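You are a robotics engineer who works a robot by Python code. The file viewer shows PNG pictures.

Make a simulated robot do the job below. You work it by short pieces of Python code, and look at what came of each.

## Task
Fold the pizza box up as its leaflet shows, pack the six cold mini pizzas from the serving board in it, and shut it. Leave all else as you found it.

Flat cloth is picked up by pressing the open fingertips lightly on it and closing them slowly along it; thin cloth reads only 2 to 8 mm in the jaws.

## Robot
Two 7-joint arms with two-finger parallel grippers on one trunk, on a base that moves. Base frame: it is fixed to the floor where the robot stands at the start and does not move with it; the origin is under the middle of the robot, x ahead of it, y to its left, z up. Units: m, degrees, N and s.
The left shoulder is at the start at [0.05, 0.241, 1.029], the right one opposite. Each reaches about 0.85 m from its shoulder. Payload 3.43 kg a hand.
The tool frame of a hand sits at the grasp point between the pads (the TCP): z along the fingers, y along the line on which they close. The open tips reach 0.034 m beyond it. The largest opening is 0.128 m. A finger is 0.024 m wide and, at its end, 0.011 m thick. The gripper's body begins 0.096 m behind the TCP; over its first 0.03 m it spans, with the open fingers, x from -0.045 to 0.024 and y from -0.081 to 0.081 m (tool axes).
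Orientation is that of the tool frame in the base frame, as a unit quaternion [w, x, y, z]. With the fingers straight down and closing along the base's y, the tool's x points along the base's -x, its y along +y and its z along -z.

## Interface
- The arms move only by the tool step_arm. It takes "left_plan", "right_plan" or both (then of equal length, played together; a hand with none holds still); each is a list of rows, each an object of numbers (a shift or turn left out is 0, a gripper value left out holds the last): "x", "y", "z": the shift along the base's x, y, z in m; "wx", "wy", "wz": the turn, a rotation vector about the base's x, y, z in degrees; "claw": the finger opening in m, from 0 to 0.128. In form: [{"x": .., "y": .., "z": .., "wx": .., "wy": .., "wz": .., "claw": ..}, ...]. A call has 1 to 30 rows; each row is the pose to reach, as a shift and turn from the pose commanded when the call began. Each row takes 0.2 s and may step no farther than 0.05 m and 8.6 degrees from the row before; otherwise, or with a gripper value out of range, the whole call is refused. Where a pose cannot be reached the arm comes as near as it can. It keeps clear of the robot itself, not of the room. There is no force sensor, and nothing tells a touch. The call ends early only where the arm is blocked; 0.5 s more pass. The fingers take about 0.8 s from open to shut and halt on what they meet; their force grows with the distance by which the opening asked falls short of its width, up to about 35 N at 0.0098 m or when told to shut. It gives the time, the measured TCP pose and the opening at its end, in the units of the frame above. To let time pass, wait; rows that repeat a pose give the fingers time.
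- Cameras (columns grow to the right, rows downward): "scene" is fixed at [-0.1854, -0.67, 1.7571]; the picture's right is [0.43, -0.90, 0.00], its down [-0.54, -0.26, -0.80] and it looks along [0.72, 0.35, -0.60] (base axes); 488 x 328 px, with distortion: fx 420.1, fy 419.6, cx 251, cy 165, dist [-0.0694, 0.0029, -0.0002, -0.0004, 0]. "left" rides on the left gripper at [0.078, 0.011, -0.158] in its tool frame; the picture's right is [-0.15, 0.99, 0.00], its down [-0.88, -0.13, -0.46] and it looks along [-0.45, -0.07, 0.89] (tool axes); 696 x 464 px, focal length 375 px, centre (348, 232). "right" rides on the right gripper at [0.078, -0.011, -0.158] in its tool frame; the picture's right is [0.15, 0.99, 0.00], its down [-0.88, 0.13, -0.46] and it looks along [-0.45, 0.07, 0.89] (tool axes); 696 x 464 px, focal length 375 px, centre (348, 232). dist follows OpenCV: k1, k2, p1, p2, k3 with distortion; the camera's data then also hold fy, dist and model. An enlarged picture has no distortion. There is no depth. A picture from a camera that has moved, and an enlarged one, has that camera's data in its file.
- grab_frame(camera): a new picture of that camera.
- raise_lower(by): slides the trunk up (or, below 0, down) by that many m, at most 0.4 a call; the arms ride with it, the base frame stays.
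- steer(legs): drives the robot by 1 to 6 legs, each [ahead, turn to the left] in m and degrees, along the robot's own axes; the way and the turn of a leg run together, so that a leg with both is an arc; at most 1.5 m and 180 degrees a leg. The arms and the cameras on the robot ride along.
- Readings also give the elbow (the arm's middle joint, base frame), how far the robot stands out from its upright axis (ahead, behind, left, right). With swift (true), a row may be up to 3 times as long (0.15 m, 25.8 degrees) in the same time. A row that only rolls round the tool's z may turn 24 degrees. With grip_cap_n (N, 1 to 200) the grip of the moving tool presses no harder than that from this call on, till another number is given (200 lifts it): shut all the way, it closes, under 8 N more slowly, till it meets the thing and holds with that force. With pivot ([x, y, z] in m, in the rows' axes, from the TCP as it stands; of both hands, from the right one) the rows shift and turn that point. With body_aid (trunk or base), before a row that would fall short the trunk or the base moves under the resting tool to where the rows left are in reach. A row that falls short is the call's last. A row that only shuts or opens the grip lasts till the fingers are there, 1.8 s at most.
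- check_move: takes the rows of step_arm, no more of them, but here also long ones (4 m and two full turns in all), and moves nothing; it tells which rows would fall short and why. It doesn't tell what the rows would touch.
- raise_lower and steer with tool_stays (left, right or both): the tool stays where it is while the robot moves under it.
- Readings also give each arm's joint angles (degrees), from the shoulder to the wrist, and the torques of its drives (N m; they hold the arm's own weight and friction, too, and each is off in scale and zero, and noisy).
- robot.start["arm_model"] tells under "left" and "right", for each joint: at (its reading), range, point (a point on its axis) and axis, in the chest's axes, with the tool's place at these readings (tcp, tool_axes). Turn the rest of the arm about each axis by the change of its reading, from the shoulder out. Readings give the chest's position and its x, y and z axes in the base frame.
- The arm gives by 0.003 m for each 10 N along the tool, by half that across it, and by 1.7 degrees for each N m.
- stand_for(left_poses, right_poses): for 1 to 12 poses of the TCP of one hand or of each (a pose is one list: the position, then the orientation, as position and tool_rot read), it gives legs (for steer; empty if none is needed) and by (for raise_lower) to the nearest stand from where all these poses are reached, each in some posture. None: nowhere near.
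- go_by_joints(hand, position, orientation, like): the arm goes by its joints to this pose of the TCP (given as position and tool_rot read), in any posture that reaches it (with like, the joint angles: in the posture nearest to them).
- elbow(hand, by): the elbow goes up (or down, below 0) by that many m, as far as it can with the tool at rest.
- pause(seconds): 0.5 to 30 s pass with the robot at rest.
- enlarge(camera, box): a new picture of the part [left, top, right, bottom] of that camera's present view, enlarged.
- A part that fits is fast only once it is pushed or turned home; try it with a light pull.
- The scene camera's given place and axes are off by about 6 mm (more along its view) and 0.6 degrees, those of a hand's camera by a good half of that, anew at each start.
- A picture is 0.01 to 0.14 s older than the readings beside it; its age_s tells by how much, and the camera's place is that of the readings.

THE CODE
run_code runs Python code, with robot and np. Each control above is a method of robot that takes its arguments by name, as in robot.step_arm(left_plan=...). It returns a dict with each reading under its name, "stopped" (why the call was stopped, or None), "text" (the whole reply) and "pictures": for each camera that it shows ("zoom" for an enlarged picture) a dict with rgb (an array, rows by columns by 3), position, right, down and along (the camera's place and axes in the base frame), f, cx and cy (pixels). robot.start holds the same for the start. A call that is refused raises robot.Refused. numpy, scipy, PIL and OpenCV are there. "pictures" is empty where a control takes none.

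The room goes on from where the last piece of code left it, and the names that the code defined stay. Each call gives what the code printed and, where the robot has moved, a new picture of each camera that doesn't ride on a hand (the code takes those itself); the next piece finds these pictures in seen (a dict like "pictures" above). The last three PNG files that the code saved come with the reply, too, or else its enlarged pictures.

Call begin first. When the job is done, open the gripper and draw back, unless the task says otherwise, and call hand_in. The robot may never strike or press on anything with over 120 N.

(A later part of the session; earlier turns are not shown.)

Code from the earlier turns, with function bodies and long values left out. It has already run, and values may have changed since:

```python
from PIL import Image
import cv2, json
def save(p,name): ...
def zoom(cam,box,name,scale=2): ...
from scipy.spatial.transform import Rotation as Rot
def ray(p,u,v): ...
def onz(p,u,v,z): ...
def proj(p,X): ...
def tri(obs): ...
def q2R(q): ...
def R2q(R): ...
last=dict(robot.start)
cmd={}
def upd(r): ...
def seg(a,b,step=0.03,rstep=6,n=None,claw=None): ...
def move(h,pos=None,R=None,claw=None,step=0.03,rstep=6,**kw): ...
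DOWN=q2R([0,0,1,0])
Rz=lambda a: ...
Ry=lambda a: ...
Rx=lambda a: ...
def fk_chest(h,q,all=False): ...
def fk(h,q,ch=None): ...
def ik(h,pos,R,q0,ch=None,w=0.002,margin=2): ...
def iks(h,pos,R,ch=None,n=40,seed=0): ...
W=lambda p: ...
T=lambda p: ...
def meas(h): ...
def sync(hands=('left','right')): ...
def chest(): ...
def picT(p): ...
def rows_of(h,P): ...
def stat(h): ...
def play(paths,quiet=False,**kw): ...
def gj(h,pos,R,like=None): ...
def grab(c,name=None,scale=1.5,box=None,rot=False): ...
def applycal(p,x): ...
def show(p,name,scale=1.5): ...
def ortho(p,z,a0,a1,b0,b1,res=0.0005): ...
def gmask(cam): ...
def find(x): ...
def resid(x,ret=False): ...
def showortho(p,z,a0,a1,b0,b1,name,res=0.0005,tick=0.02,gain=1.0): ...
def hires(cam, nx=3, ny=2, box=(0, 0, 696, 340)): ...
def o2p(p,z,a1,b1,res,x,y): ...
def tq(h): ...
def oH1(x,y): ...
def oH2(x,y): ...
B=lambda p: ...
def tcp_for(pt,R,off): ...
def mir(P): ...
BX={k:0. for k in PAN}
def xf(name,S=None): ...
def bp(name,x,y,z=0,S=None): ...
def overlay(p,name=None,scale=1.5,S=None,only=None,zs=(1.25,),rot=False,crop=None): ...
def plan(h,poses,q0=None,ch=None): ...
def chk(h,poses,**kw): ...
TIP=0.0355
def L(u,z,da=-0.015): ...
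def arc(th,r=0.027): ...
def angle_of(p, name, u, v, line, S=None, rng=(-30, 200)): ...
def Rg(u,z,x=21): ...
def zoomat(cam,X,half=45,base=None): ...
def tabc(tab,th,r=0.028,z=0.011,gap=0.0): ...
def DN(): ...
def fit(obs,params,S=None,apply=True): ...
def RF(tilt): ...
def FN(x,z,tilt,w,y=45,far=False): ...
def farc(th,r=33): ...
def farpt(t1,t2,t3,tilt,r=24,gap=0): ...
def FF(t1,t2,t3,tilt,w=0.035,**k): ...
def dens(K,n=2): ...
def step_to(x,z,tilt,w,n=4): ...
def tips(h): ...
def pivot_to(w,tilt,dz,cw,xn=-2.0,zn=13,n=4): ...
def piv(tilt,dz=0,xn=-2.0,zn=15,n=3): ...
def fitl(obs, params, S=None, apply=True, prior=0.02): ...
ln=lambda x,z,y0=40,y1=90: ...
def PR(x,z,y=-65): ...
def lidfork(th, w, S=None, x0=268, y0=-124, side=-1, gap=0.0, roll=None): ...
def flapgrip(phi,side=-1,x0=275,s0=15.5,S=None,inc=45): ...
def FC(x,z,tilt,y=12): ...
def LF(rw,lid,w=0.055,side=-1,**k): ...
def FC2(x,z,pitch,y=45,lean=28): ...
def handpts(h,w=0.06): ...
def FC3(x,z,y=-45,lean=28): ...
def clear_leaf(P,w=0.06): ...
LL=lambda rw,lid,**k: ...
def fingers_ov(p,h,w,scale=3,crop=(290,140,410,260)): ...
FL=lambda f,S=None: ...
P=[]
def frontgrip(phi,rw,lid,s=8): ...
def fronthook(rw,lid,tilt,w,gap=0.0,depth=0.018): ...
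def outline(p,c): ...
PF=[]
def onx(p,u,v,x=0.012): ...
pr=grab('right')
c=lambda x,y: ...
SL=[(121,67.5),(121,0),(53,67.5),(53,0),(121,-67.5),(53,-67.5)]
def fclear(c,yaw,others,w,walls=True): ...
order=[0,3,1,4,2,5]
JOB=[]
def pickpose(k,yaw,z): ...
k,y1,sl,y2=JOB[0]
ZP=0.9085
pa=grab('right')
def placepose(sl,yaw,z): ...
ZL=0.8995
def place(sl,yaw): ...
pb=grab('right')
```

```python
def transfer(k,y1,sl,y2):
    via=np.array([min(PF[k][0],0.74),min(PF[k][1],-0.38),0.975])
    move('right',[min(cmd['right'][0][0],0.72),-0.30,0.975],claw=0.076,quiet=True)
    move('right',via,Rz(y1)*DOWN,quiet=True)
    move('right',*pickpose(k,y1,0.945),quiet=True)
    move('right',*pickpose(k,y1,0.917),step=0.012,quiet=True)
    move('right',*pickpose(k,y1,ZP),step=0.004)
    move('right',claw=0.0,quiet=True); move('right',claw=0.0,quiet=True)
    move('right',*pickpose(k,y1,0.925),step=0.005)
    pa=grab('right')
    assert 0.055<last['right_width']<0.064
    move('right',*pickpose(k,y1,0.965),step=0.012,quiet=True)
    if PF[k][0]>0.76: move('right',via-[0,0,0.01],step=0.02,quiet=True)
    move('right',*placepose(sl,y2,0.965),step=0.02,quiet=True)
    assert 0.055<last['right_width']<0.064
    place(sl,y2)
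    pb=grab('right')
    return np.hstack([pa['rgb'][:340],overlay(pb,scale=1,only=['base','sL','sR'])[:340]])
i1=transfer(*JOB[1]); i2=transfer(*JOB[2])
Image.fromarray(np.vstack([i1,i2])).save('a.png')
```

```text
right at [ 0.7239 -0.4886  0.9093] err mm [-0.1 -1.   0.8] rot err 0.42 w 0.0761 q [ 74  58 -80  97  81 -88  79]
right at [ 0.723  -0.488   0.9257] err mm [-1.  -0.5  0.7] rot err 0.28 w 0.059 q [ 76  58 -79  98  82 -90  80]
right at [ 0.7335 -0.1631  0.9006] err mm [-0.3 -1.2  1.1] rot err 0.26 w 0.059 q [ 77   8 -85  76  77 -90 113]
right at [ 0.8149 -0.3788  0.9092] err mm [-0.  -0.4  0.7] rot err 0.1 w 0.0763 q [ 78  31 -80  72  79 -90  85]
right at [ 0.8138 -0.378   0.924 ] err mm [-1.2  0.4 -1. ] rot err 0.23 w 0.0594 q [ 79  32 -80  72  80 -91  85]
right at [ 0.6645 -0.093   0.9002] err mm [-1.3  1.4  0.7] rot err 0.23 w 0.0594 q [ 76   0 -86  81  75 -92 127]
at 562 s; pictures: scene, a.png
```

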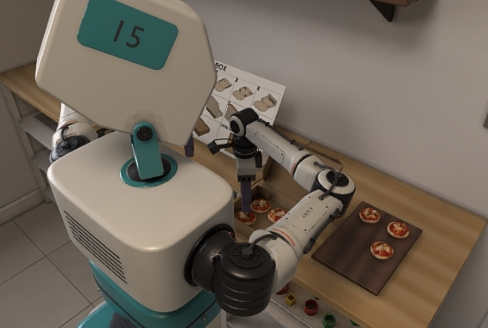

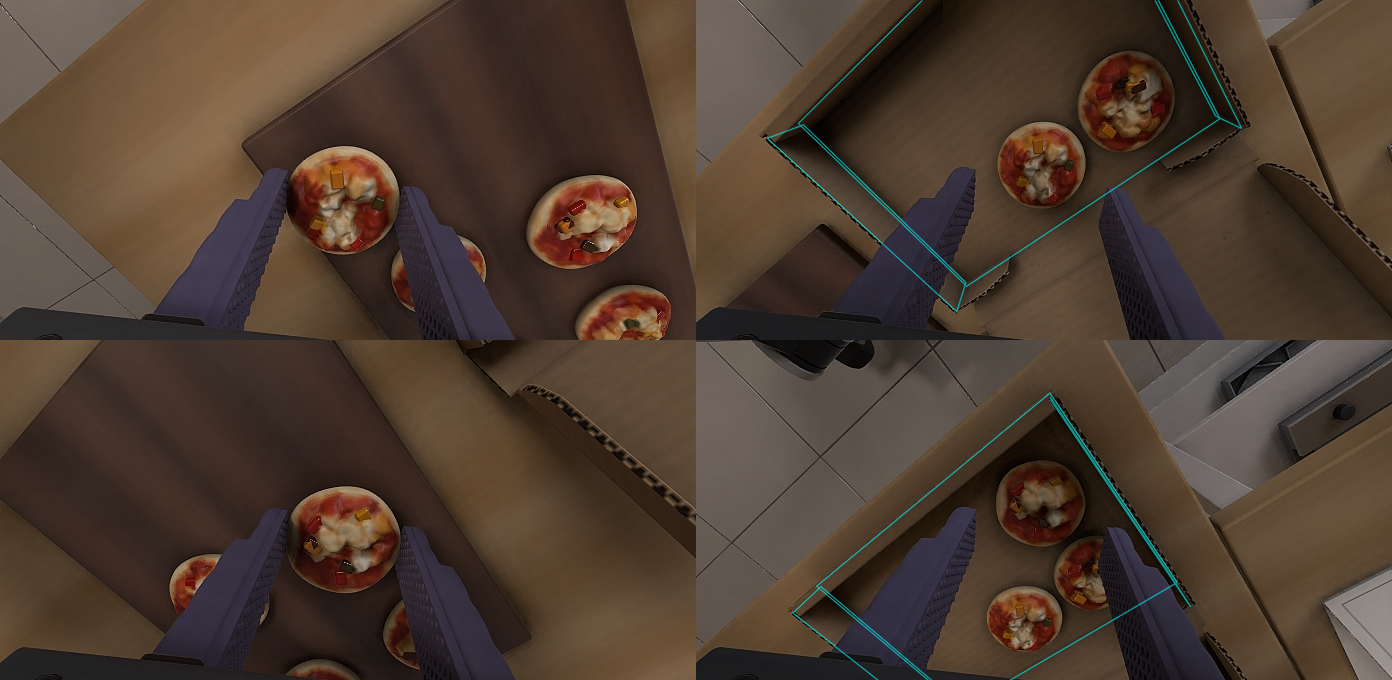

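```python
i1=transfer(*JOB[3]); i2=transfer(2,45,JOB[4][2],JOB[4][3]); i3=transfer(5,0,JOB[5][2],JOB[5][3])
Image.fromarray(np.vstack([i1,i2,i3])).save('a.png')
```

```text
right at [ 0.8019 -0.4665  0.9082] err mm [-2.   0.2 -0.3] rot err 0.0 w 0.0755 q [ 78  43 -80  76  81 -90  77]
right at [ 0.8013 -0.4663  0.925 ] err mm [-2.5  0.4  0. ] rot err 0.23 w 0.0597 q [ 79  44 -79  76  82 -92  77]
right at [ 0.6642 -0.1611  0.899 ] err mm [-1.6  0.8 -0.5] rot err 0.23 w 0.0597 q [ 78  12 -87  94  78 -91 127]
right at [ 0.904  -0.3748  0.909 ] err mm [-1.5  0.3  0.5] rot err 0.21 w 0.0754 q [ 83   7 -78  20  77 -87 -31]
right at [ 0.9034 -0.3752  0.9261] err mm [-2.1 -0.1  1.1] rot err 0.21 w 0.0599 q [ 84   8 -78  23  77 -89 -30]
right at [ 0.7327 -0.2299  0.9007] err mm [-1.  -0.5  1.2] rot err 0.27 w 0.0599 q [ 74  19 -80  86  74 -94 110]
right at [ 0.9039 -0.4678  0.9099] err mm [-1.5 -0.2  1.4] rot err 0.13 w 0.0762 q [ 82  14 -74  18  74 -87   4]
right at [ 0.9032 -0.4684  0.9268] err mm [-2.1 -0.8  1.8] rot err 0.13 w 0.0599 q [ 83  16 -73  21  74 -89   5]
right at [ 0.6642 -0.2291  0.9002] err mm [-1.5  0.2  0.7] rot err 0.41 w 0.0599 q [ 72  24 -81 102  74 -95 122]
at 631 s; pictures: scene, a.png
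```

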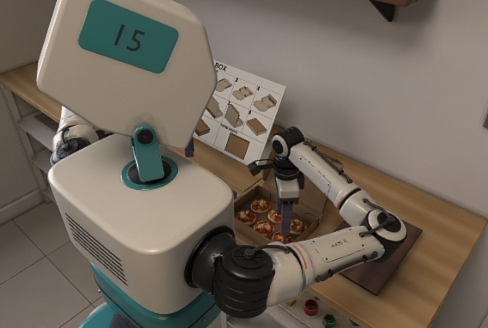

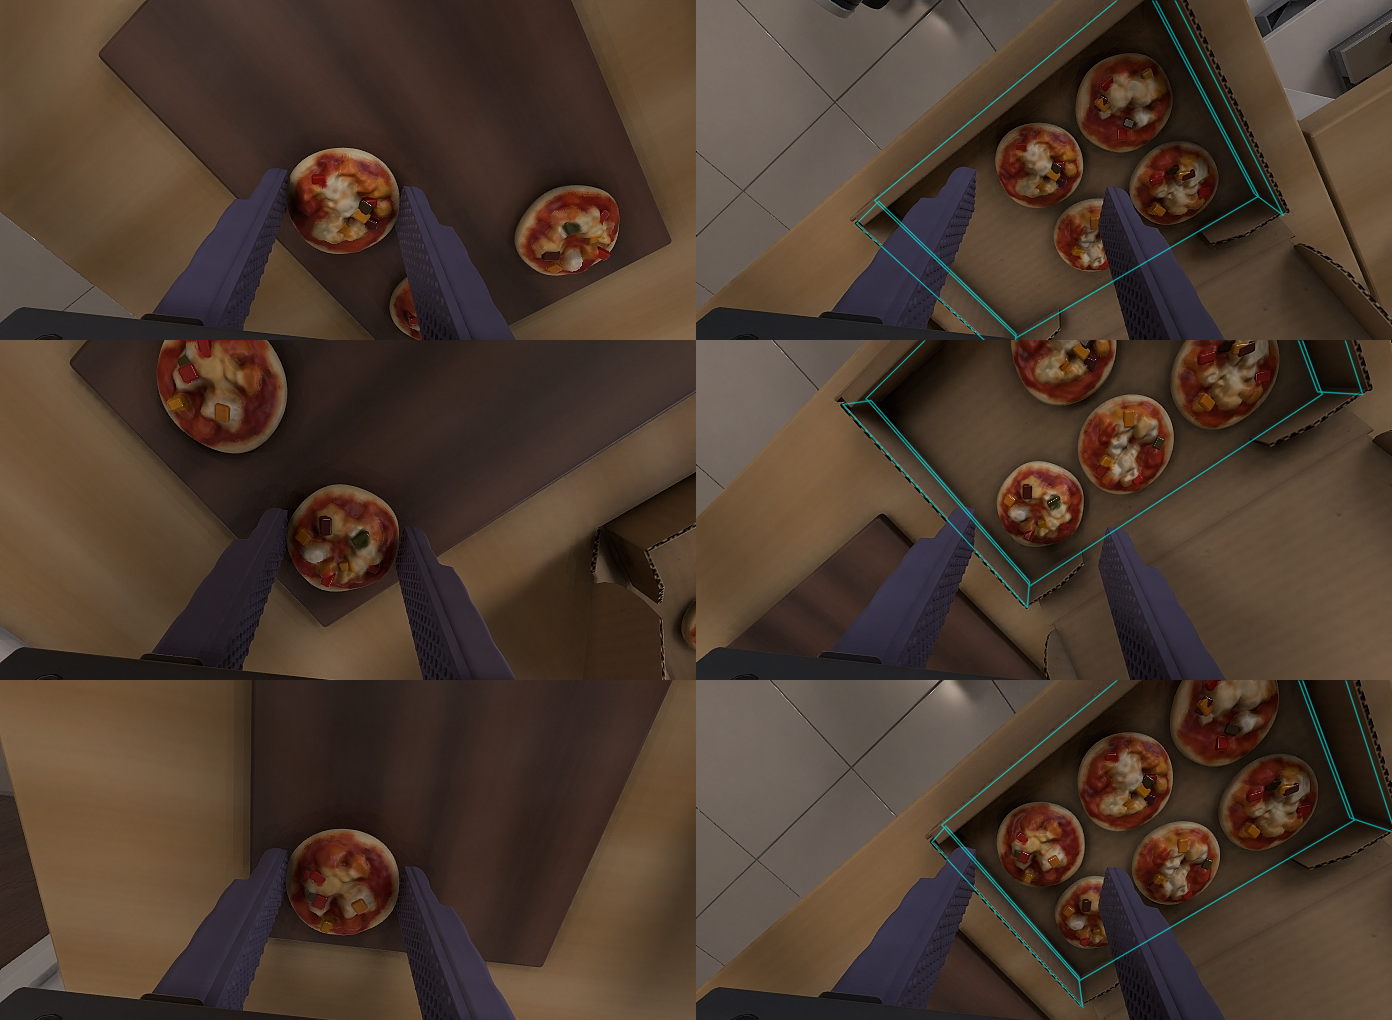

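```python
move('right',[0.685,-0.17,1.02],DOWN,claw=0.128,grip_cap_n=200)
pr=grab('right'); overlay(pr,'a.png',scale=2,crop=(60,0,660,340),only=['sL','sR','f1','tBL','tBR','rw'],zs=(0.,))
def sidefork(side,rw,lid,push=0.,up=0.,s=110,w=0.030,inc=30,dA=20):
    S=dict(BX); S.update(rw=rw,lid=lid); Rl_,tl=xf('lid',S)
    dg=np.array([0,-side*.7071,.7071]); ba=np.array([0,side*.7071,.7071]); ci,si=np.cos(np.radians(inc)),np.sin(np.radians(inc))
    z=ci*dg+si*np.array([-1,0,0]); y=-side*ba; x=np.cross(y,z); R=Rot.from_matrix(Rl_@np.stack([x,y,z],1))
    cx=0.012*np.sign(x@dg)
    A=bp('lid',206+s,side*(110.75-push),dA-up,S)
    return tcp_for(A,R,[cx,-side*w/2,TIP]),R
def tophook(rw,lid,tilt,w=0.06,gap=0.,y=30,depth=0.02):
    S=dict(BX); S.update(rw=rw,lid=lid); R=RF(tilt)
    if rw+lid+tilt<=90 or rw+lid<=90: return tcp_for(bp('lid',364.5,y,-1.25,S),R,[0,w/2-gap,TIP-depth]),R
    return tcp_for(bp('lid',364.5-depth*1000,y,-1.25-gap*1000,S),R,[0,w/2,TIP]),R
def stop_front(gap=0.0,z=14,y=0):
    R=Rz(BX['yaw'])*Ry(-12)*DOWN; return tcp_for(bp('base',-1.25-gap*1000,y,z),R,[-0.012,0,TIP]),R
pthR=[stop_front(0.01,70),stop_front(),stop_front(0.01,70),(np.array([0.66,-0.36,1.05]),Rz(60)*Ry(-30)*DOWN),sidefork(-1,83,37,-12,25),sidefork(-1,83,37,5),sidefork(-1,90,66,5)]
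chk('right',pthR); plan('right',pthR)
h0=tophook(51.5,4.5,0,gap=0.008)
pthL=[(np.array([0.72,-0.10,1.12]),RF(0)),(h0[0]+[0,0,0.045],h0[1]),h0,tophook(76,14,0),tophook(82,38,0),sidefork(1,83,37,-12,25),sidefork(1,83,37,5),sidefork(1,90,66,5)]
chk('left',pthL); plan('left',pthL); print([clear_leaf(p) for p in pthL])
```

```text
right at [ 0.6845 -0.1715  1.0227] err mm [-0.5 -1.5  2.7] rot err 0.32 w 0.128 q [  87   12  -77   91   87 -102   79]
every row is in reach
right [ 0.582 -0.162  0.964] err 0.0000 [ 83.  11. -86. 119.  73. -99. 106.] elbow [ 0.61 -0.45  1.17]
right [ 0.592 -0.162  0.908] err 0.0000 [ 78.  12. -92. 116.  66. -94. 104.] elbow [ 0.6  -0.46  1.14]
right [ 0.582 -0.162  0.964] err 0.0000 [ 83.  11. -86. 119.  73. -99. 106.] elbow [ 0.61 -0.45  1.17]
right [ 0.66 -0.36  1.05] err 0.0001 [ 83.  70. -71. 127.  97. -71.  -3.] elbow [ 0.43 -0.7   1.19]
right [ 0.762 -0.3    1.022] err 0.0000 [  78.   35.  -69.   68.  117.  -93. -112.] elbow [ 0.56 -0.58  1.15]
right [ 0.741 -0.283  1.009] err 0.0000 [  75.   37.  -69.   75.  117.  -89. -108.] elbow [ 0.55 -0.58  1.15]
right [ 0.68  -0.283  0.963] err 0.0000 [  63.   60.  -71.  121.   87.  -54. -103.] elbow [ 0.46 -0.67  1.13]
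left hand would fall short: row 3, 5, 6, 8, 9, 10 (row 3: the arm would meet the other arm; short by 0.015 m and 3.0 degrees; another posture of the arm reaches the last pose; with body_aid the robot looks for a place from which the rows are in reach)
left [ 0.72 -0.1   1.12] err 0.0000 [ 106.   20.  -85.   84.  104. -102.  -25.] elbow [0.58 0.16 1.29]
left [ 0.872 -0.132  1.083] err 0.0075 [ 101.  -21.  -91.    4.   95. -100.  -72.] elbow [ 0.57 -0.06  1.26]
left [ 0.872 -0.132  1.038] err 0.0045 [ 97. -16. -92.   8.  95. -96. -67.] elbow [ 0.59 -0.03  1.24]
left [ 0.761 -0.132  1.073] err 0.0002 [101.  12. -87.  72.  99. -98. -30.] elbow [0.6  0.12 1.26]
left [ 0.688 -0.132  1.055] err 0.0000 [100.  18. -87.  93. 100. -96. -15.] elbow [0.59 0.15 1.26]
left [ 0.763 -0.024  1.022] err 0.0001 [  79.   35.  -71.   65.  119.  -95. -115.] elbow [0.55 0.24 1.16]
left [ 0.741 -0.041  1.009] err 0.0000 [  77.   38.  -71.   73.  119.  -90. -111.] elbow [0.54 0.25 1.15]
left [ 0.68  -0.041  0.963] err 0.0000 [  64.   62.  -72.  119.   91.  -53. -109.] elbow [0.44 0.34 1.14]
[(9, 1.085), (9, 1.047), (9, 1.002), (9, 1.037), (9, 1.02), (0.077, 0.974), (0.09, 0.962), (0.203, 0.909)]
at 634 s; pictures: scene, a.png
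```

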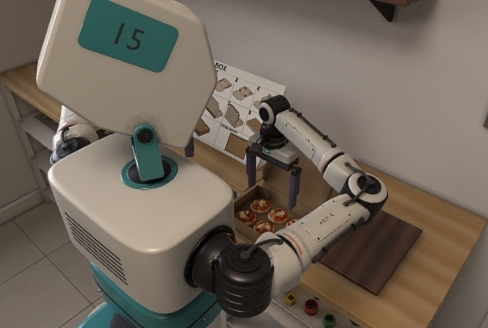

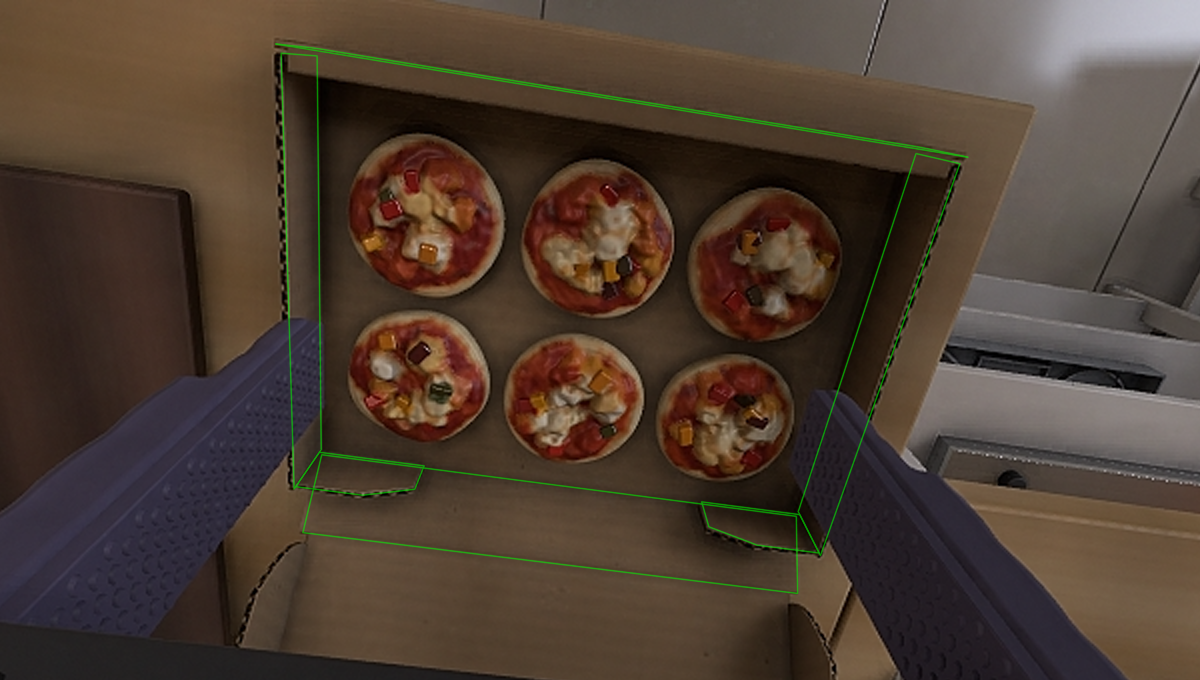

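```python
def stop_front(gap=0.0,z=16,y=-25):
    R=Rz(BX['yaw'])*Ry(-18)*DOWN; return tcp_for(bp('base',-1.25-gap*1000,y,z),R,[-0.012,0,TIP]),R
move('right',*stop_front(0.012,75),claw=0.10,quiet=True)
move('right',*stop_front(0.008),step=0.015,quiet=True)
move('right',*stop_front(0.0),step=0.003)
TH=lambda rw,lid,tilt,**k:tophook(rw,lid,tilt,y=70,**k)
h0=TH(51.5,4.5,8,gap=0.008)
pthL=[(np.array([0.72,-0.06,1.12]),RF(0)),(h0[0]+[0,0,0.05],h0[1]),h0,TH(76,14,0),TH(82,38,0)]
chk('left',pthL)
move('left',*pthL[0],claw=0.06,quiet=True)
move('left',*pthL[1])
pl=grab('left'); BX.update(rw=51.5,lid=4.5); overlay(pl,'a.png',scale=1.2)
```

```text
right at [ 0.5869 -0.1875  0.9083] err mm [-2.2 -0.7  0.9] rot err 0.34 w 0.1001 q [ 82  16 -97 125  61 -93 111]
every row is in reach
left at [ 0.8693 -0.0905  1.0851] err mm [-0.7  1.6  0.7] rot err 0.23 w 0.0597 q [102   6 -87  46  91 -95 -51]
at 641 s; pictures: scene, a.png
```

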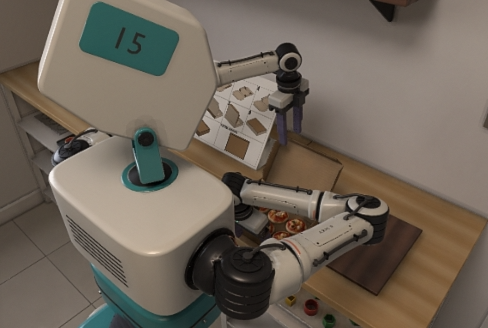

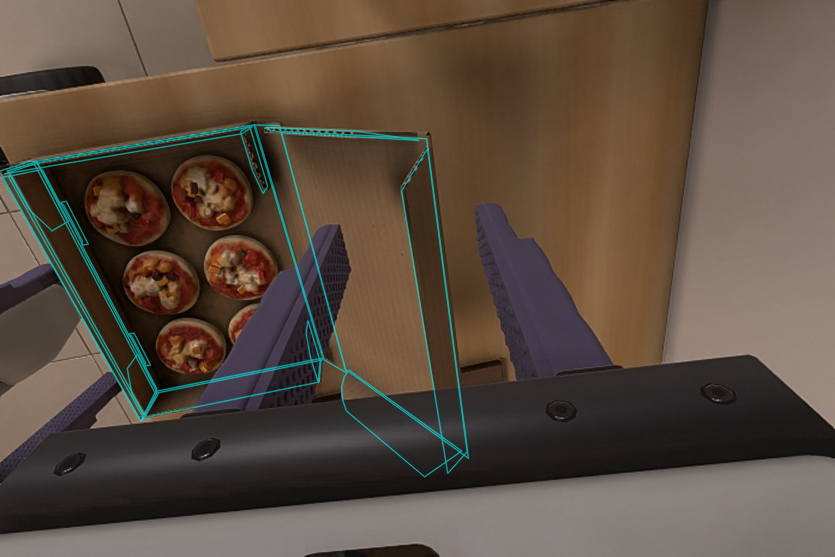

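```python
move('left',*h0,step=0.012,quiet=True)
K=np.array([(51.5,4.5,8),(58,7,6),(66,10,3),(76,14,0),(79,21,0),(81,29,0),(82,37,0)])
play({'left':[TH(*k) for k in dens(K,3)]}); stat('right')
pl=grab('left'); BX.update(rw=82,lid=36); overlay(pl,'a.png',scale=1.5)
grab('scene','b.png',1.5,box=[220,130,360,250]);
```

```text
left at [ 0.6888 -0.0924  1.0593] err mm [-1.  -0.5  2.7] rot err 0.36 w 0.0603 q [101  25 -86  97 100 -97 -18]
right at [ 0.5871 -0.1876  0.9085] err mm [-2.1 -0.9  1.1] rot err 0.41 w 0.1001 q [ 82  16 -97 125  61 -93 110]
at 646 s; pictures: scene, a.png, b.png
```

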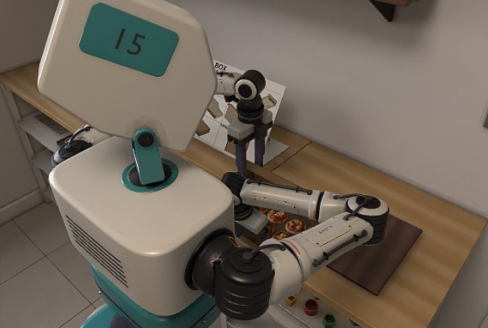

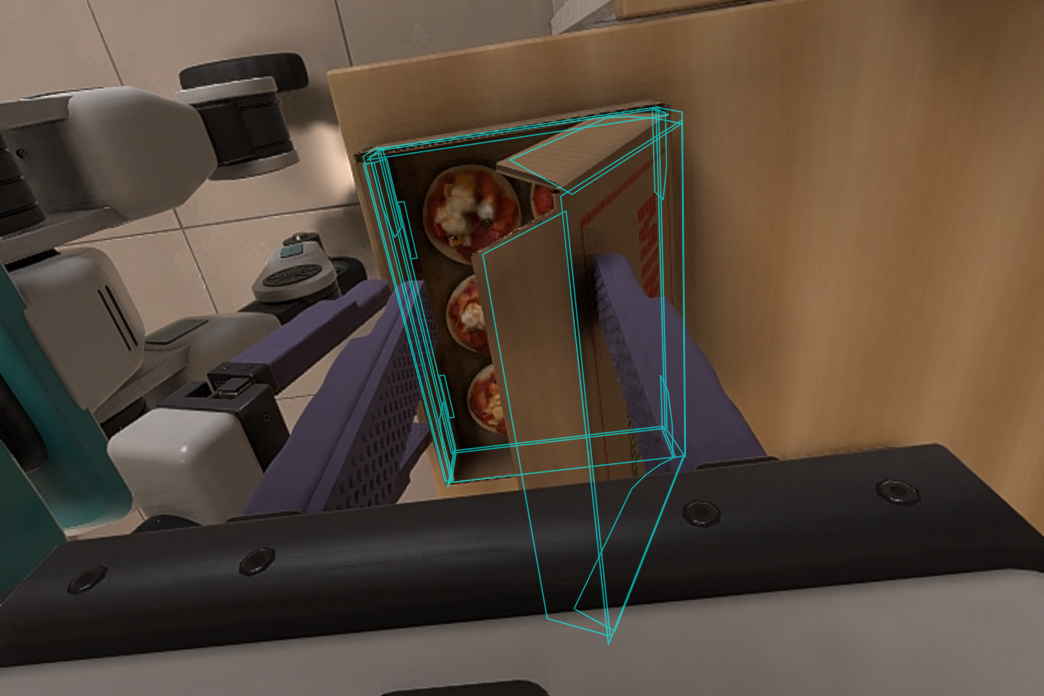

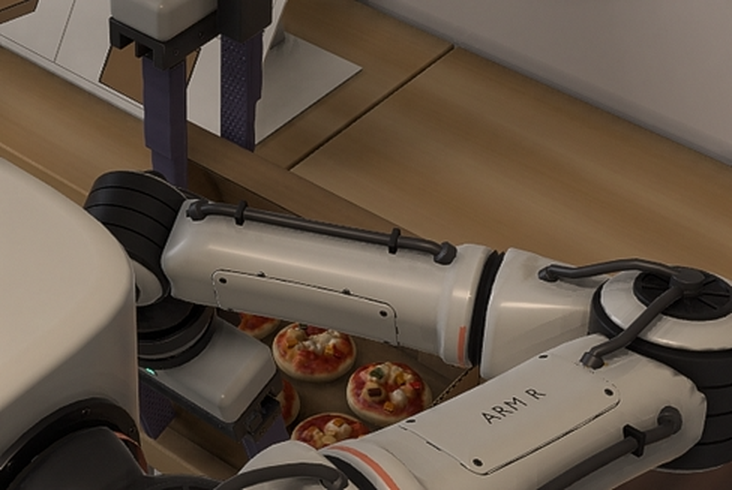

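```python
c=lambda x,y:(x/1.5,y/1.5)
fitl([(pl,'sL',(2.4,151.7,0),c(361,157)),(pl,'sL',(164.9,151.7,0),c(657,103)),(pl,'sR',((2.4,-151.7,0),(100,-151.7,0)),c(480,480)),(pl,'lid',(363.2,109.5,-1.25),c(559,192)),(pl,'lL',(345,139,-1.25),c(497,165))],['a','b','yaw','lid','lL'])
za=zoomat('left',bp('base',0,110,38),40,pl)
move('right',cmd['right'][0]+[-0.008,0,0],step=0.002)
upd(robot.pause(seconds=1.5))
zb=zoomat('left',bp('base',0,110,38),40,pl)
Image.fromarray(np.hstack([overlay(z,scale=1,only=['sL','f1'],zs=(0.,)) for z in(za,zb)])).save('a.png')
```

```text
{'a': 0.6113, 'b': -0.162, 'yaw': 1.5632, 'lid': 35.3228, 'lL': 81.1178} res [-1.9  1.5  1.5  1.3 -0.  -0.8 -1.5  1.1 -0. ]
right at [ 0.5799 -0.1877  0.9082] err mm [-1.2 -0.9  0.8] rot err 0.39 w 0.1001 q [ 82  15 -97 126  61 -94 112]
at 649 s; pictures: scene, a.png
```

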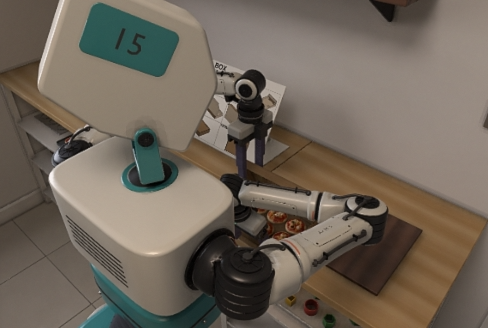

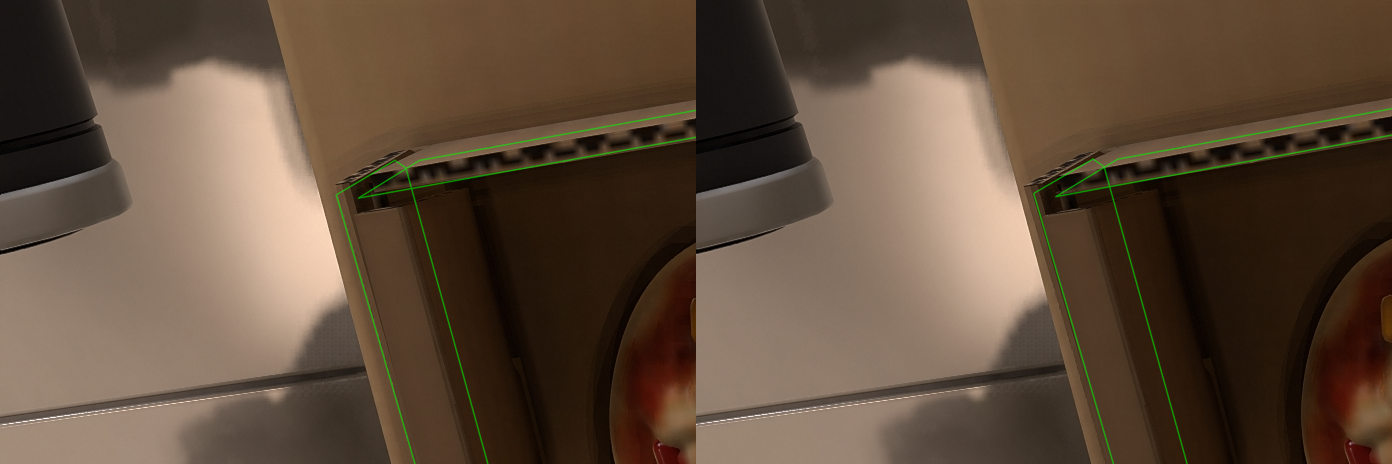

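```python
upd(robot.pause(seconds=4))
zc=zoomat('left',bp('base',0,110,38),40,pl)
def shift(p,q,box):
    g=lambda z:cv2.cvtColor(z['rgb'],cv2.COLOR_RGB2GRAY).astype(np.float32)
    t=g(p)[box[1]:box[3],box[0]:box[2]]; r=cv2.matchTemplate(g(q),t,cv2.TM_CCOEFF_NORMED); _,mx,_,loc=cv2.minMaxLoc(r); return loc[0]-box[0],loc[1]-box[1],round(mx,2)
for z in(zb,zc): print(shift(za,z,(340,140,470,230)),shift(za,z,(60,80,160,250)))
```

```text
(-8, 2, 0.97) (5, -2, 1.0)
(-8, 2, 0.97) (5, -2, 1.0)
at 653 s; pictures: scene, 762_zoom.png
```

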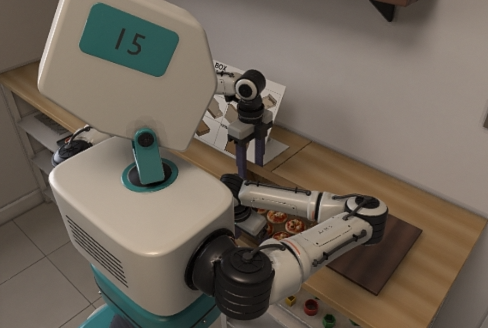

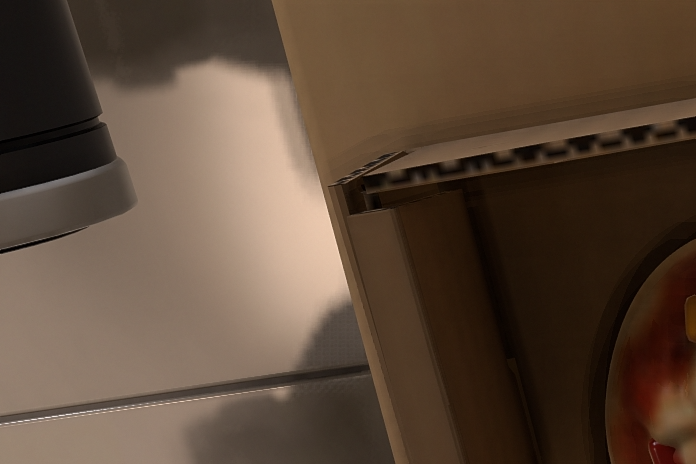

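```python
BX['a']-=0.0015; BX['lL']=74
play({'left':[TH(83,l,0) for l in (38.5,40,41.5)]})
move('right',[0.56,-0.33,0.97],claw=0.03,quiet=True)
move('right',[0.64,-0.38,1.04],Rz(60)*Ry(-30)*DOWN,quiet=True)
BX.update(rw=83,lid=41)
P=sidefork(-1,83,41,-35,25); move('right',*P)
pr=grab('right'); overlay(pr,'a.png',scale=2,crop=(100,0,696,360),zs=(-1.25,),only=['sR','sL','rw','lid','lR','lF','f1'])
```

```text
left at [ 0.673  -0.0882  1.0515] err mm [0.2 2.1 1.7] rot err 0.36 w 0.0601 q [100  27 -86 101 100 -96 -14]
!!! STOPPED/SHORT None
left_joint angles: [99.3, 26.7, -86.7, 101.7, 99.5, -95.4, -13.3]
right_joint angles: [85.2, 37.8, -93.0, 143.8, 65.7, -94.8, 106.1]
right hand out of reach, approached as far as the arm can: row 5 (row 5: joint 4 at its end (1 is at the shoulder); short by 0.014 m and 0.0 degrees)
right at [ 0.5645 -0.2925  0.9539] err mm [0. 0. 0.] rot err 0.0 w 0.0305 q [ 85  38 -93 144  66 -95 106]
Traceback (most recent call last):
  File "code101", line 4, in <module>
    move('right',[0.56,-0.33,0.97],claw=0.03,quiet=True)
    ~~~~^^^^^^^^^^^^^^^^^^^^^^^^^^^^^^^^^^^^^^^^^^^^^^^^
  File "code5", line 46, in move
    return play({h:seg(cmd[h],b,step,rstep,claw=claw)},**kw)
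  File "code13", line 40, in play
    raise RuntimeError('move fell short')
RuntimeError: move fell short
at 655 s; pictures: scene
```

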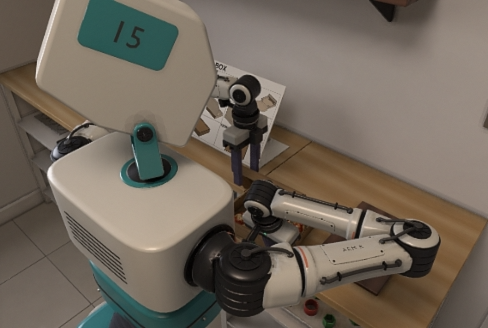

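```python
BX.update(rw=83,lid=41)
P=sidefork(-1,83,41,-35,25)
pth=[(np.array([0.60,-0.39,0.97]),Rz(10)*Ry(-10)*DOWN),(np.array([0.67,-0.40,1.03]),Rz(70)*Ry(-25)*DOWN),P]
chk('right',pth)
for e in pth: move('right',*e)
pr=grab('right'); overlay(pr,'a.png',scale=2,crop=(100,0,696,360),zs=(-1.25,),only=['sR','sL','rw','lid','lR','lF','f1'])
```

```text
every row is in reach
right at [ 0.6032 -0.3916  0.973 ] err mm [ 3.2 -1.6  3. ] rot err 0.37 w 0.0305 q [ 88  64 -88 137  80 -86  64]
right at [ 0.6686 -0.4003  1.0303] err mm [-1.4 -0.3  0.3] rot err 0.24 w 0.0305 q [ 88  72 -80 118 102 -74 -23]
right at [ 0.7552 -0.3193  1.0212] err mm [-0.1 -0.1  1.2] rot err 0.34 w 0.0305 q [  81   41  -76   72  121  -89 -117]
at 662 s; pictures: scene, a.png
```

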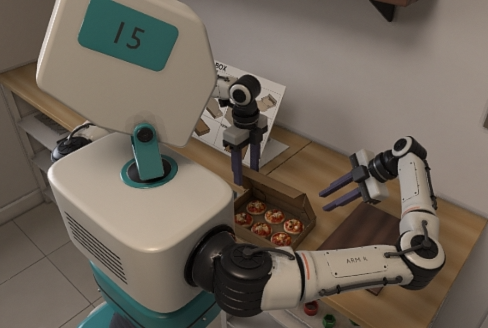

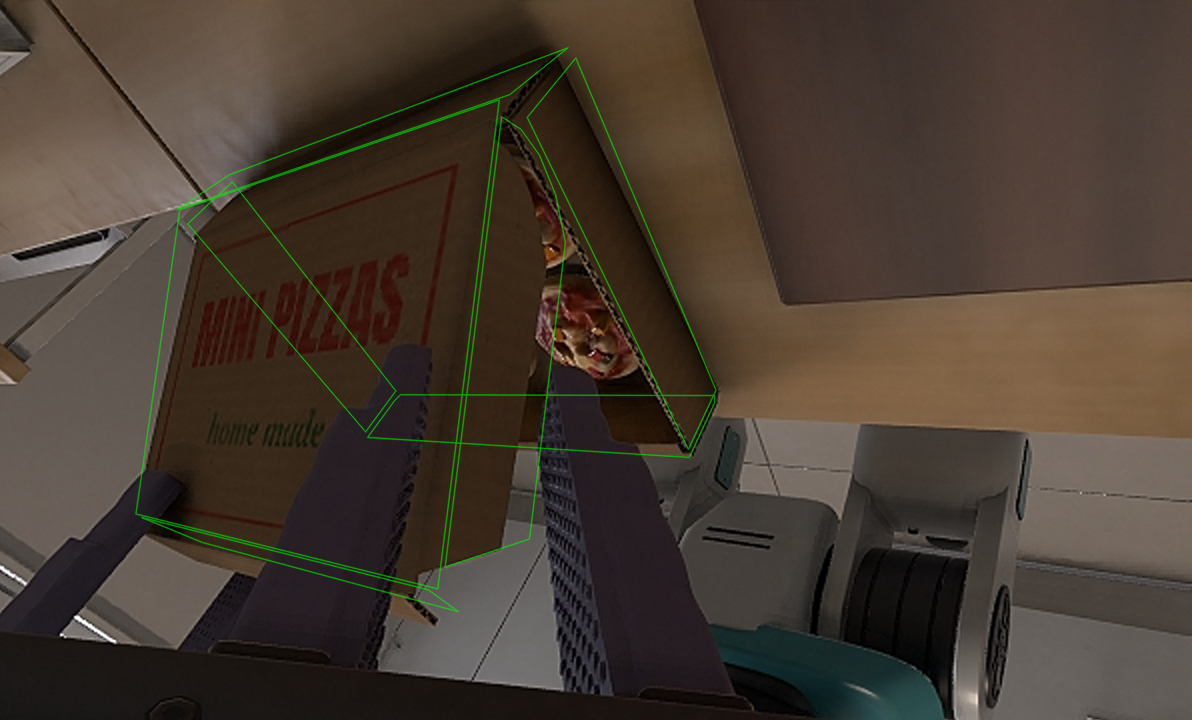

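```python
c=lambda x,y:(100+x/2,y/2)
obs=[(pr,'sR',(164.9,-151.7,0),c(505,122)),(pr,'sR',(2.4,-151.7,0),c(685,450)),(pr,'rw',(167.6,-114,-1.25),c(556,54)),(pr,'lid',(363.2,-109.5,-1.25),c(419,592)),(pr,'lR',(345,-139,-1.25),c(503,551)),(pr,'lid',((210,109.5,-1.25),(360,109.5,-1.25)),c(192,250)),(pr,'lid',((210,109.5,-1.25),(360,109.5,-1.25)),c(150,450)),(pr,'lF',(392.8,-92.8,0),c(436,622))]
fitl(obs,['a','b','yaw','rw','lid','lR','lF'],prior=0.05)
pl=grab('left')
Image.fromarray(np.hstack([overlay(pr,scale=1.6,crop=(160,0,500,340),zs=(-1.25,),only=['sR','sL','rw','lid','lR','lF','f1']),overlay(pl,scale=1.6,crop=(200,0,540,340),zs=(-1.25,),only=['sR','sL','rw','lid','lL','lF','f1'])])).save('a.png')
```

```text
{'a': 0.6053, 'b': -0.1625, 'yaw': 3.9622, 'rw': 90.21, 'lid': 30.1511, 'lR': 79.7398, 'lF': 68.1091} res [ 1.8  0.4  0.5 -0.6 -2.1 -0.1 -2.1  1.7  0.2 -1.2 -1.1 -0.2  2.   0.9]
at 662 s; pictures: a.png
```

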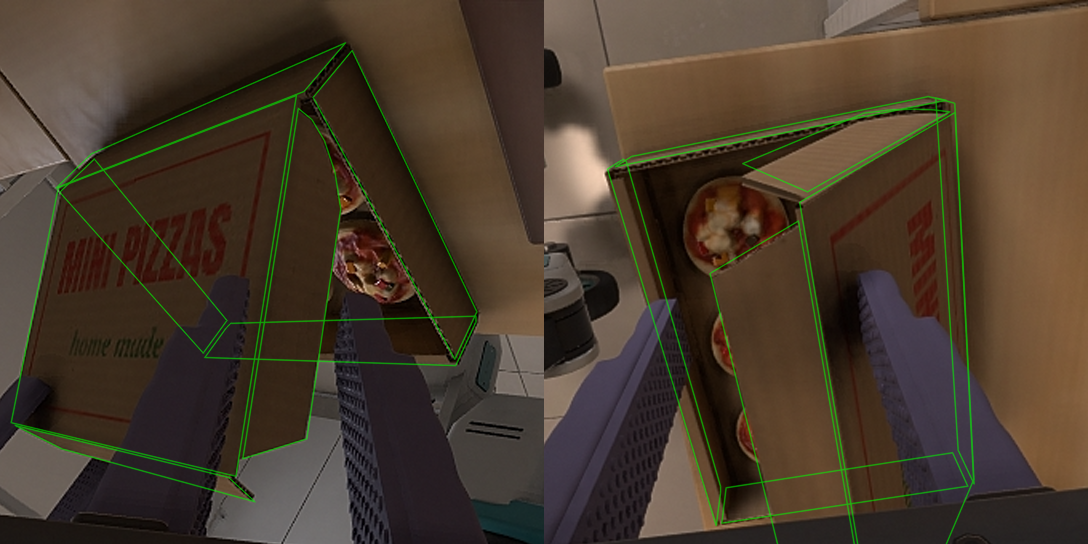

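```python
BX.update(lL=81,lR=80,rw=89,lid=31.3)
SF=lambda gap=0.,z=16:stop_front(gap,z,y=-35)
pth=[(np.array([0.67,-0.40,1.03]),Rz(70)*Ry(-25)*DOWN),(np.array([0.60,-0.39,0.97]),Rz(10)*Ry(-10)*DOWN),(np.array([0.572,-0.30,0.94]),Rz(4)*Ry(-8)*DOWN),SF(0.012,22),SF()]
chk('right',pth)
move('right',*pth[0],quiet=True); move('right',*pth[1],claw=0.12,quiet=True); move('right',*pth[2]); move('right',*pth[3],step=0.02); move('right',*SF(),step=0.003)
Rb,tb=xf('base'); rel=Rb.T@(cmd['left'][0]-tb); relR=Rz(-BX['yaw'])*cmd['left'][1]
PL=[];PR_=[]; a0,y0=BX['a'],BX['yaw']
for t in np.linspace(0,1,9)[1:]:
    BX.update(a=a0+(0.625-a0)*t,yaw=y0*(1-t)); Rb,tb=xf('base'); PL.append((Rb@rel+tb,Rz(BX['yaw'])*relR)); PR_.append(SF())
play({'left':PL,'right':PR_})
pl=grab('left'); overlay(pl,'a.png',scale=2,crop=(200,0,560,340),zs=(-1.25,),only=['sR','sL','rw','lid','lL','lF','f1'])
```

```text
every row is in reach
right at [ 0.5714 -0.3028  0.9392] err mm [-0.6 -2.8 -0.8] rot err 0.33 w 0.1205 q [ 82  42 -91 136  73 -90  91]
right at [ 0.5725 -0.1993  0.9131] err mm [ 0.3  0.6 -0.3] rot err 0.41 w 0.1205 q [ 78  18 -97 129  58 -95 108]
right at [ 0.5843 -0.199   0.9091] err mm [0.2 0.1 1.7] rot err 0.16 w 0.1205 q [ 78  19 -98 127  57 -92 106]
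left at [ 0.696  -0.0943  1.0506] err mm [-1.2  0.9  0.8] rot err 0.38 w 0.0598 q [ 98  24 -87  96  98 -96 -21]
right at [ 0.6013 -0.1981  0.9088] err mm [-0.1 -0.6  1.4] rot err 0.49 w 0.1205 q [ 78  19 -96 123  58 -93 106]
at 674 s; pictures: scene, a.png
```

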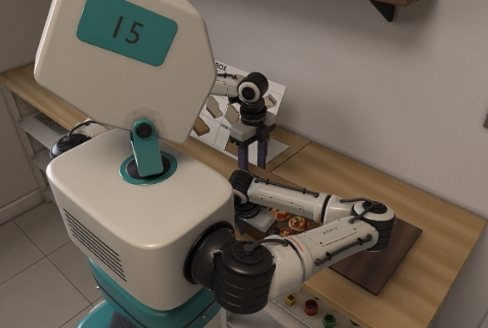

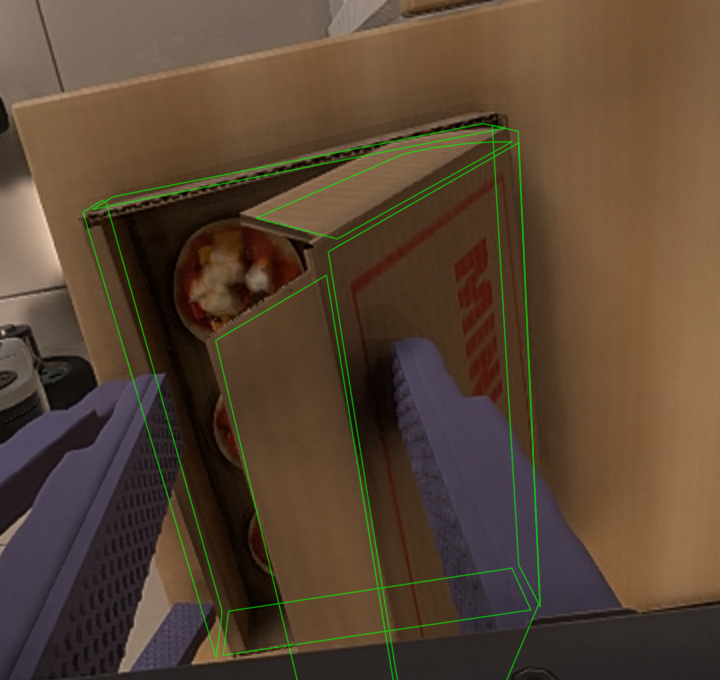

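```python
c=lambda x,y:(200+x/2,y/2)
fitl([(pl,'sL',(2.4,151.7,0),c(90,221)),(pl,'sL',(164.9,151.7,0),c(499,118)),(pl,'sR',((2.4,-151.7,0),(100,-151.7,0)),c(260,652)),(pl,'lid',(363.2,109.5,-1.25),c(313,249)),(pl,'lL',(345,139,-1.25),c(243,215))],['a','b','yaw','lid','lL'])
def contact_of(h,off):
    Rl_,tl=xf('lid'); return 1000*Rl_.T@(cmd[h][0]+cmd[h][1].apply(off)-tl)
cp=contact_of('left',[0,0.03,TIP]); print(cp)
def PUSH(rw,lid,lean=0,w=0.06):
    S=dict(BX); S.update(rw=rw,lid=lid); R=Rx(-lean)*RF(0)
    return tcp_for(bp('lid',*cp,S),R,[0.012*np.sin(np.radians(min(90,lean*9))),w/2,TIP]),R
l0=BX['lid']
play({'left':[PUSH(BX['rw'],l) for l in np.linspace(l0,44,6)[1:]]}); BX['lid']=44
pl=grab('left'); z1=zoomat('left',bp('base',150,112,38),45,pl)
play({'left':[PUSH(BX['rw'],l) for l in (46,48,50)]}); BX['lid']=50
pl=grab('left'); z2=zoomat('left',bp('base',150,112,38),45,pl)
Image.fromarray(np.hstack([z1['rgb'],z2['rgb']])).save('a.png'); overlay(pl,'b.png',scale=2,crop=(200,0,560,340),zs=(-1.25,),only=['sR','sL','rw','lid','lL','lF','f1'])
```

```text
{'a': 0.6285, 'b': -0.1656, 'yaw': 2.8583, 'lid': 31.8652, 'lL': 79.2832} res [ 0.4  0.2 -0.4  0.3  0.3 -0.2 -0.3  0.2 -0. ]
[338.3309  64.1854  -1.909 ]
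left at [ 0.6741 -0.0993  1.0333] err mm [-0.6 -0.3 -0. ] rot err 0.05 w 0.0598 q [ 97  25 -88 102  97 -94 -11]
left at [ 0.6635 -0.0989  1.0257] err mm [-1.4  0.6  2.2] rot err 0.28 w 0.0603 q [ 96  26 -88 104  96 -93 -10]
at 677 s; pictures: scene, a.png, b.png
```

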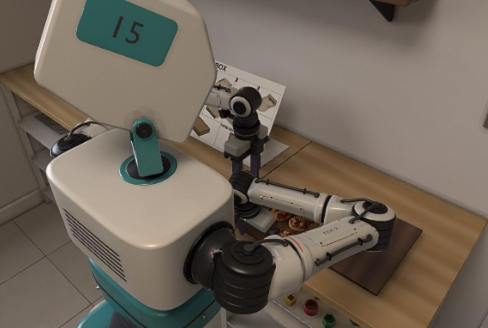

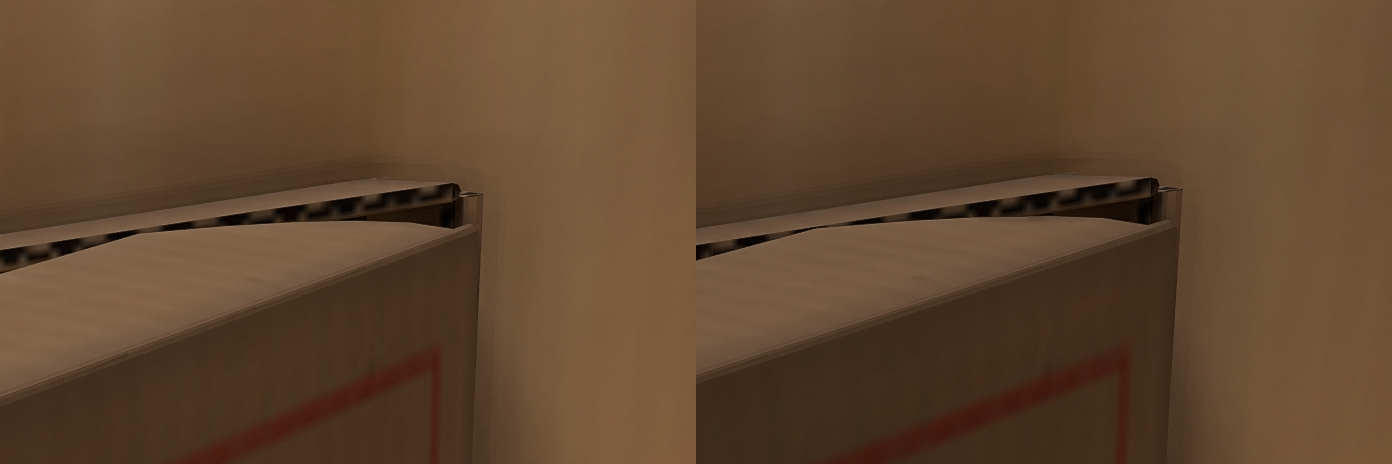

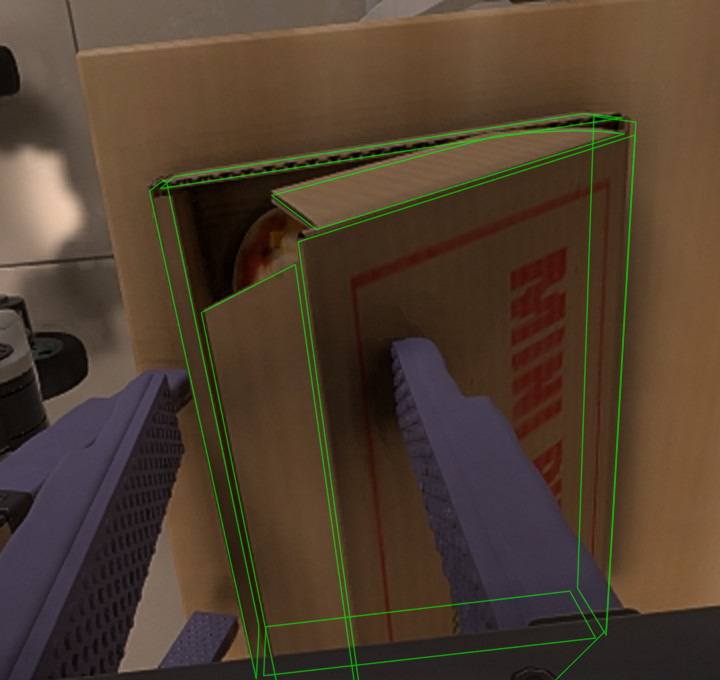

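```python
ims=[]
for l in (53,56,59,62):
    play({'left':[PUSH(BX['rw'],l-1.5),PUSH(BX['rw'],l)]}); BX['lid']=l; print(tq('left'))
    pl=grab('left'); ims.append(zoomat('left',bp('base',130,112,38),45,pl)['rgb'][100:340])
    if (meas('left')[0]-cmd['left'][0])[2]>0.006: break
while len(ims)<4: ims.append(ims[-1]*0)
Image.fromarray(np.vstack([np.hstack(ims[:2]),np.hstack(ims[2:])])).save('a.png')
pr=grab('right'); show(pr,'b.png',1.2)
```

```text
left at [ 0.6639 -0.0988  1.0239] err mm [3.4 0.9 5.7] rot err 1.14 w 0.0609 q [ 96  26 -88 105  95 -93  -8]
[ 8.39 -2.13  2.7   0.6   1.48  0.1   0.01]
left at [ 0.6616 -0.0989  1.0235] err mm [ 5.3  1.  10.8] rot err 2.23 w 0.0609 q [ 96  26 -88 106  94 -92  -7]
[ 3.46 -2.35 -0.22  1.67  2.54 -0.03  0.05]
at 678 s; pictures: scene, a.png, b.png
```

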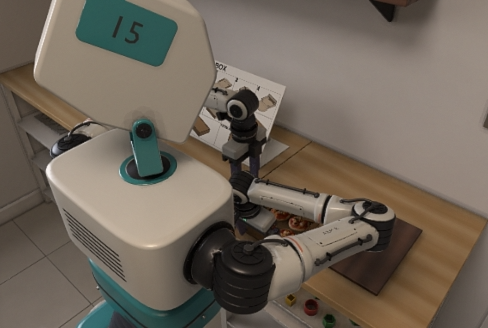

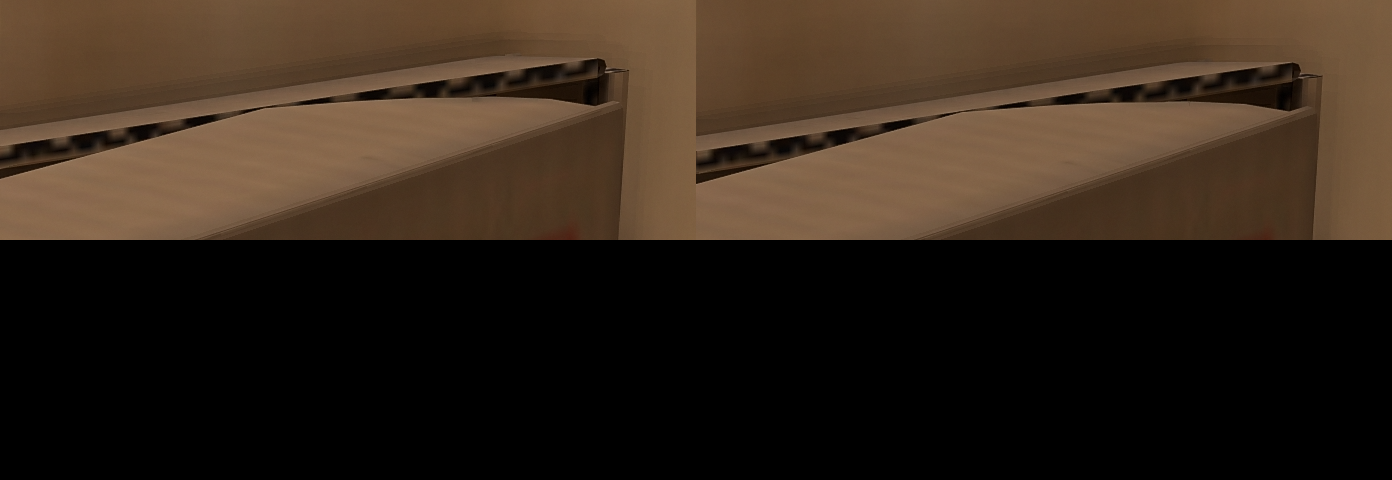

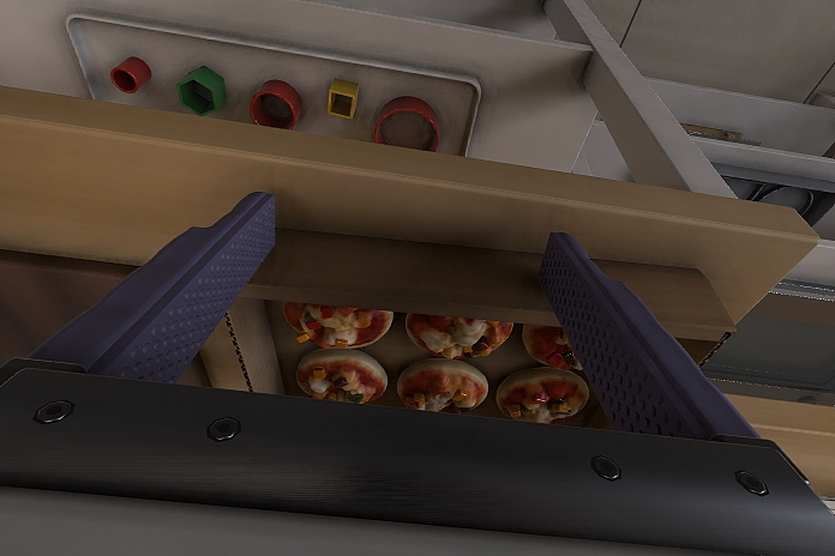

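```python
play({'left':[PUSH(BX['rw'],l) for l in (54,52,50,48.5)]}); BX['lid']=48
move('right',cmd['right'][0]+[-0.012,0,0.004],step=0.003,quiet=True)
pth=[(np.array([0.58,-0.31,0.94]),Rz(4)*Ry(-8)*DOWN),(np.array([0.605,-0.39,0.97]),Rz(10)*Ry(-10)*DOWN),(np.array([0.67,-0.40,1.03]),Rz(70)*Ry(-25)*DOWN),sidefork(-1,89,48,-35,25)]
move('right',*pth[0],quiet=True); move('right',*pth[1],claw=0.03,quiet=True); move('right',*pth[2],quiet=True); move('right',*pth[3])
pr=grab('right'); overlay(pr,'a.png',scale=2,crop=(100,0,600,360),zs=(-1.25,),only=['sR','sL','rw','lid','lR','lF','f1'])
```

```text
left at [ 0.6671 -0.0986  1.0271] err mm [-0.2  0.8  1. ] rot err 0.13 w 0.0597 q [ 96  26 -88 103  96 -93 -10]
right at [ 0.7461 -0.3234  1.0105] err mm [-1.1 -2.4  0.3] rot err 0.14 w 0.03 q [  78   49  -76   87  116  -76 -120]
at 689 s; pictures: scene, a.png
```

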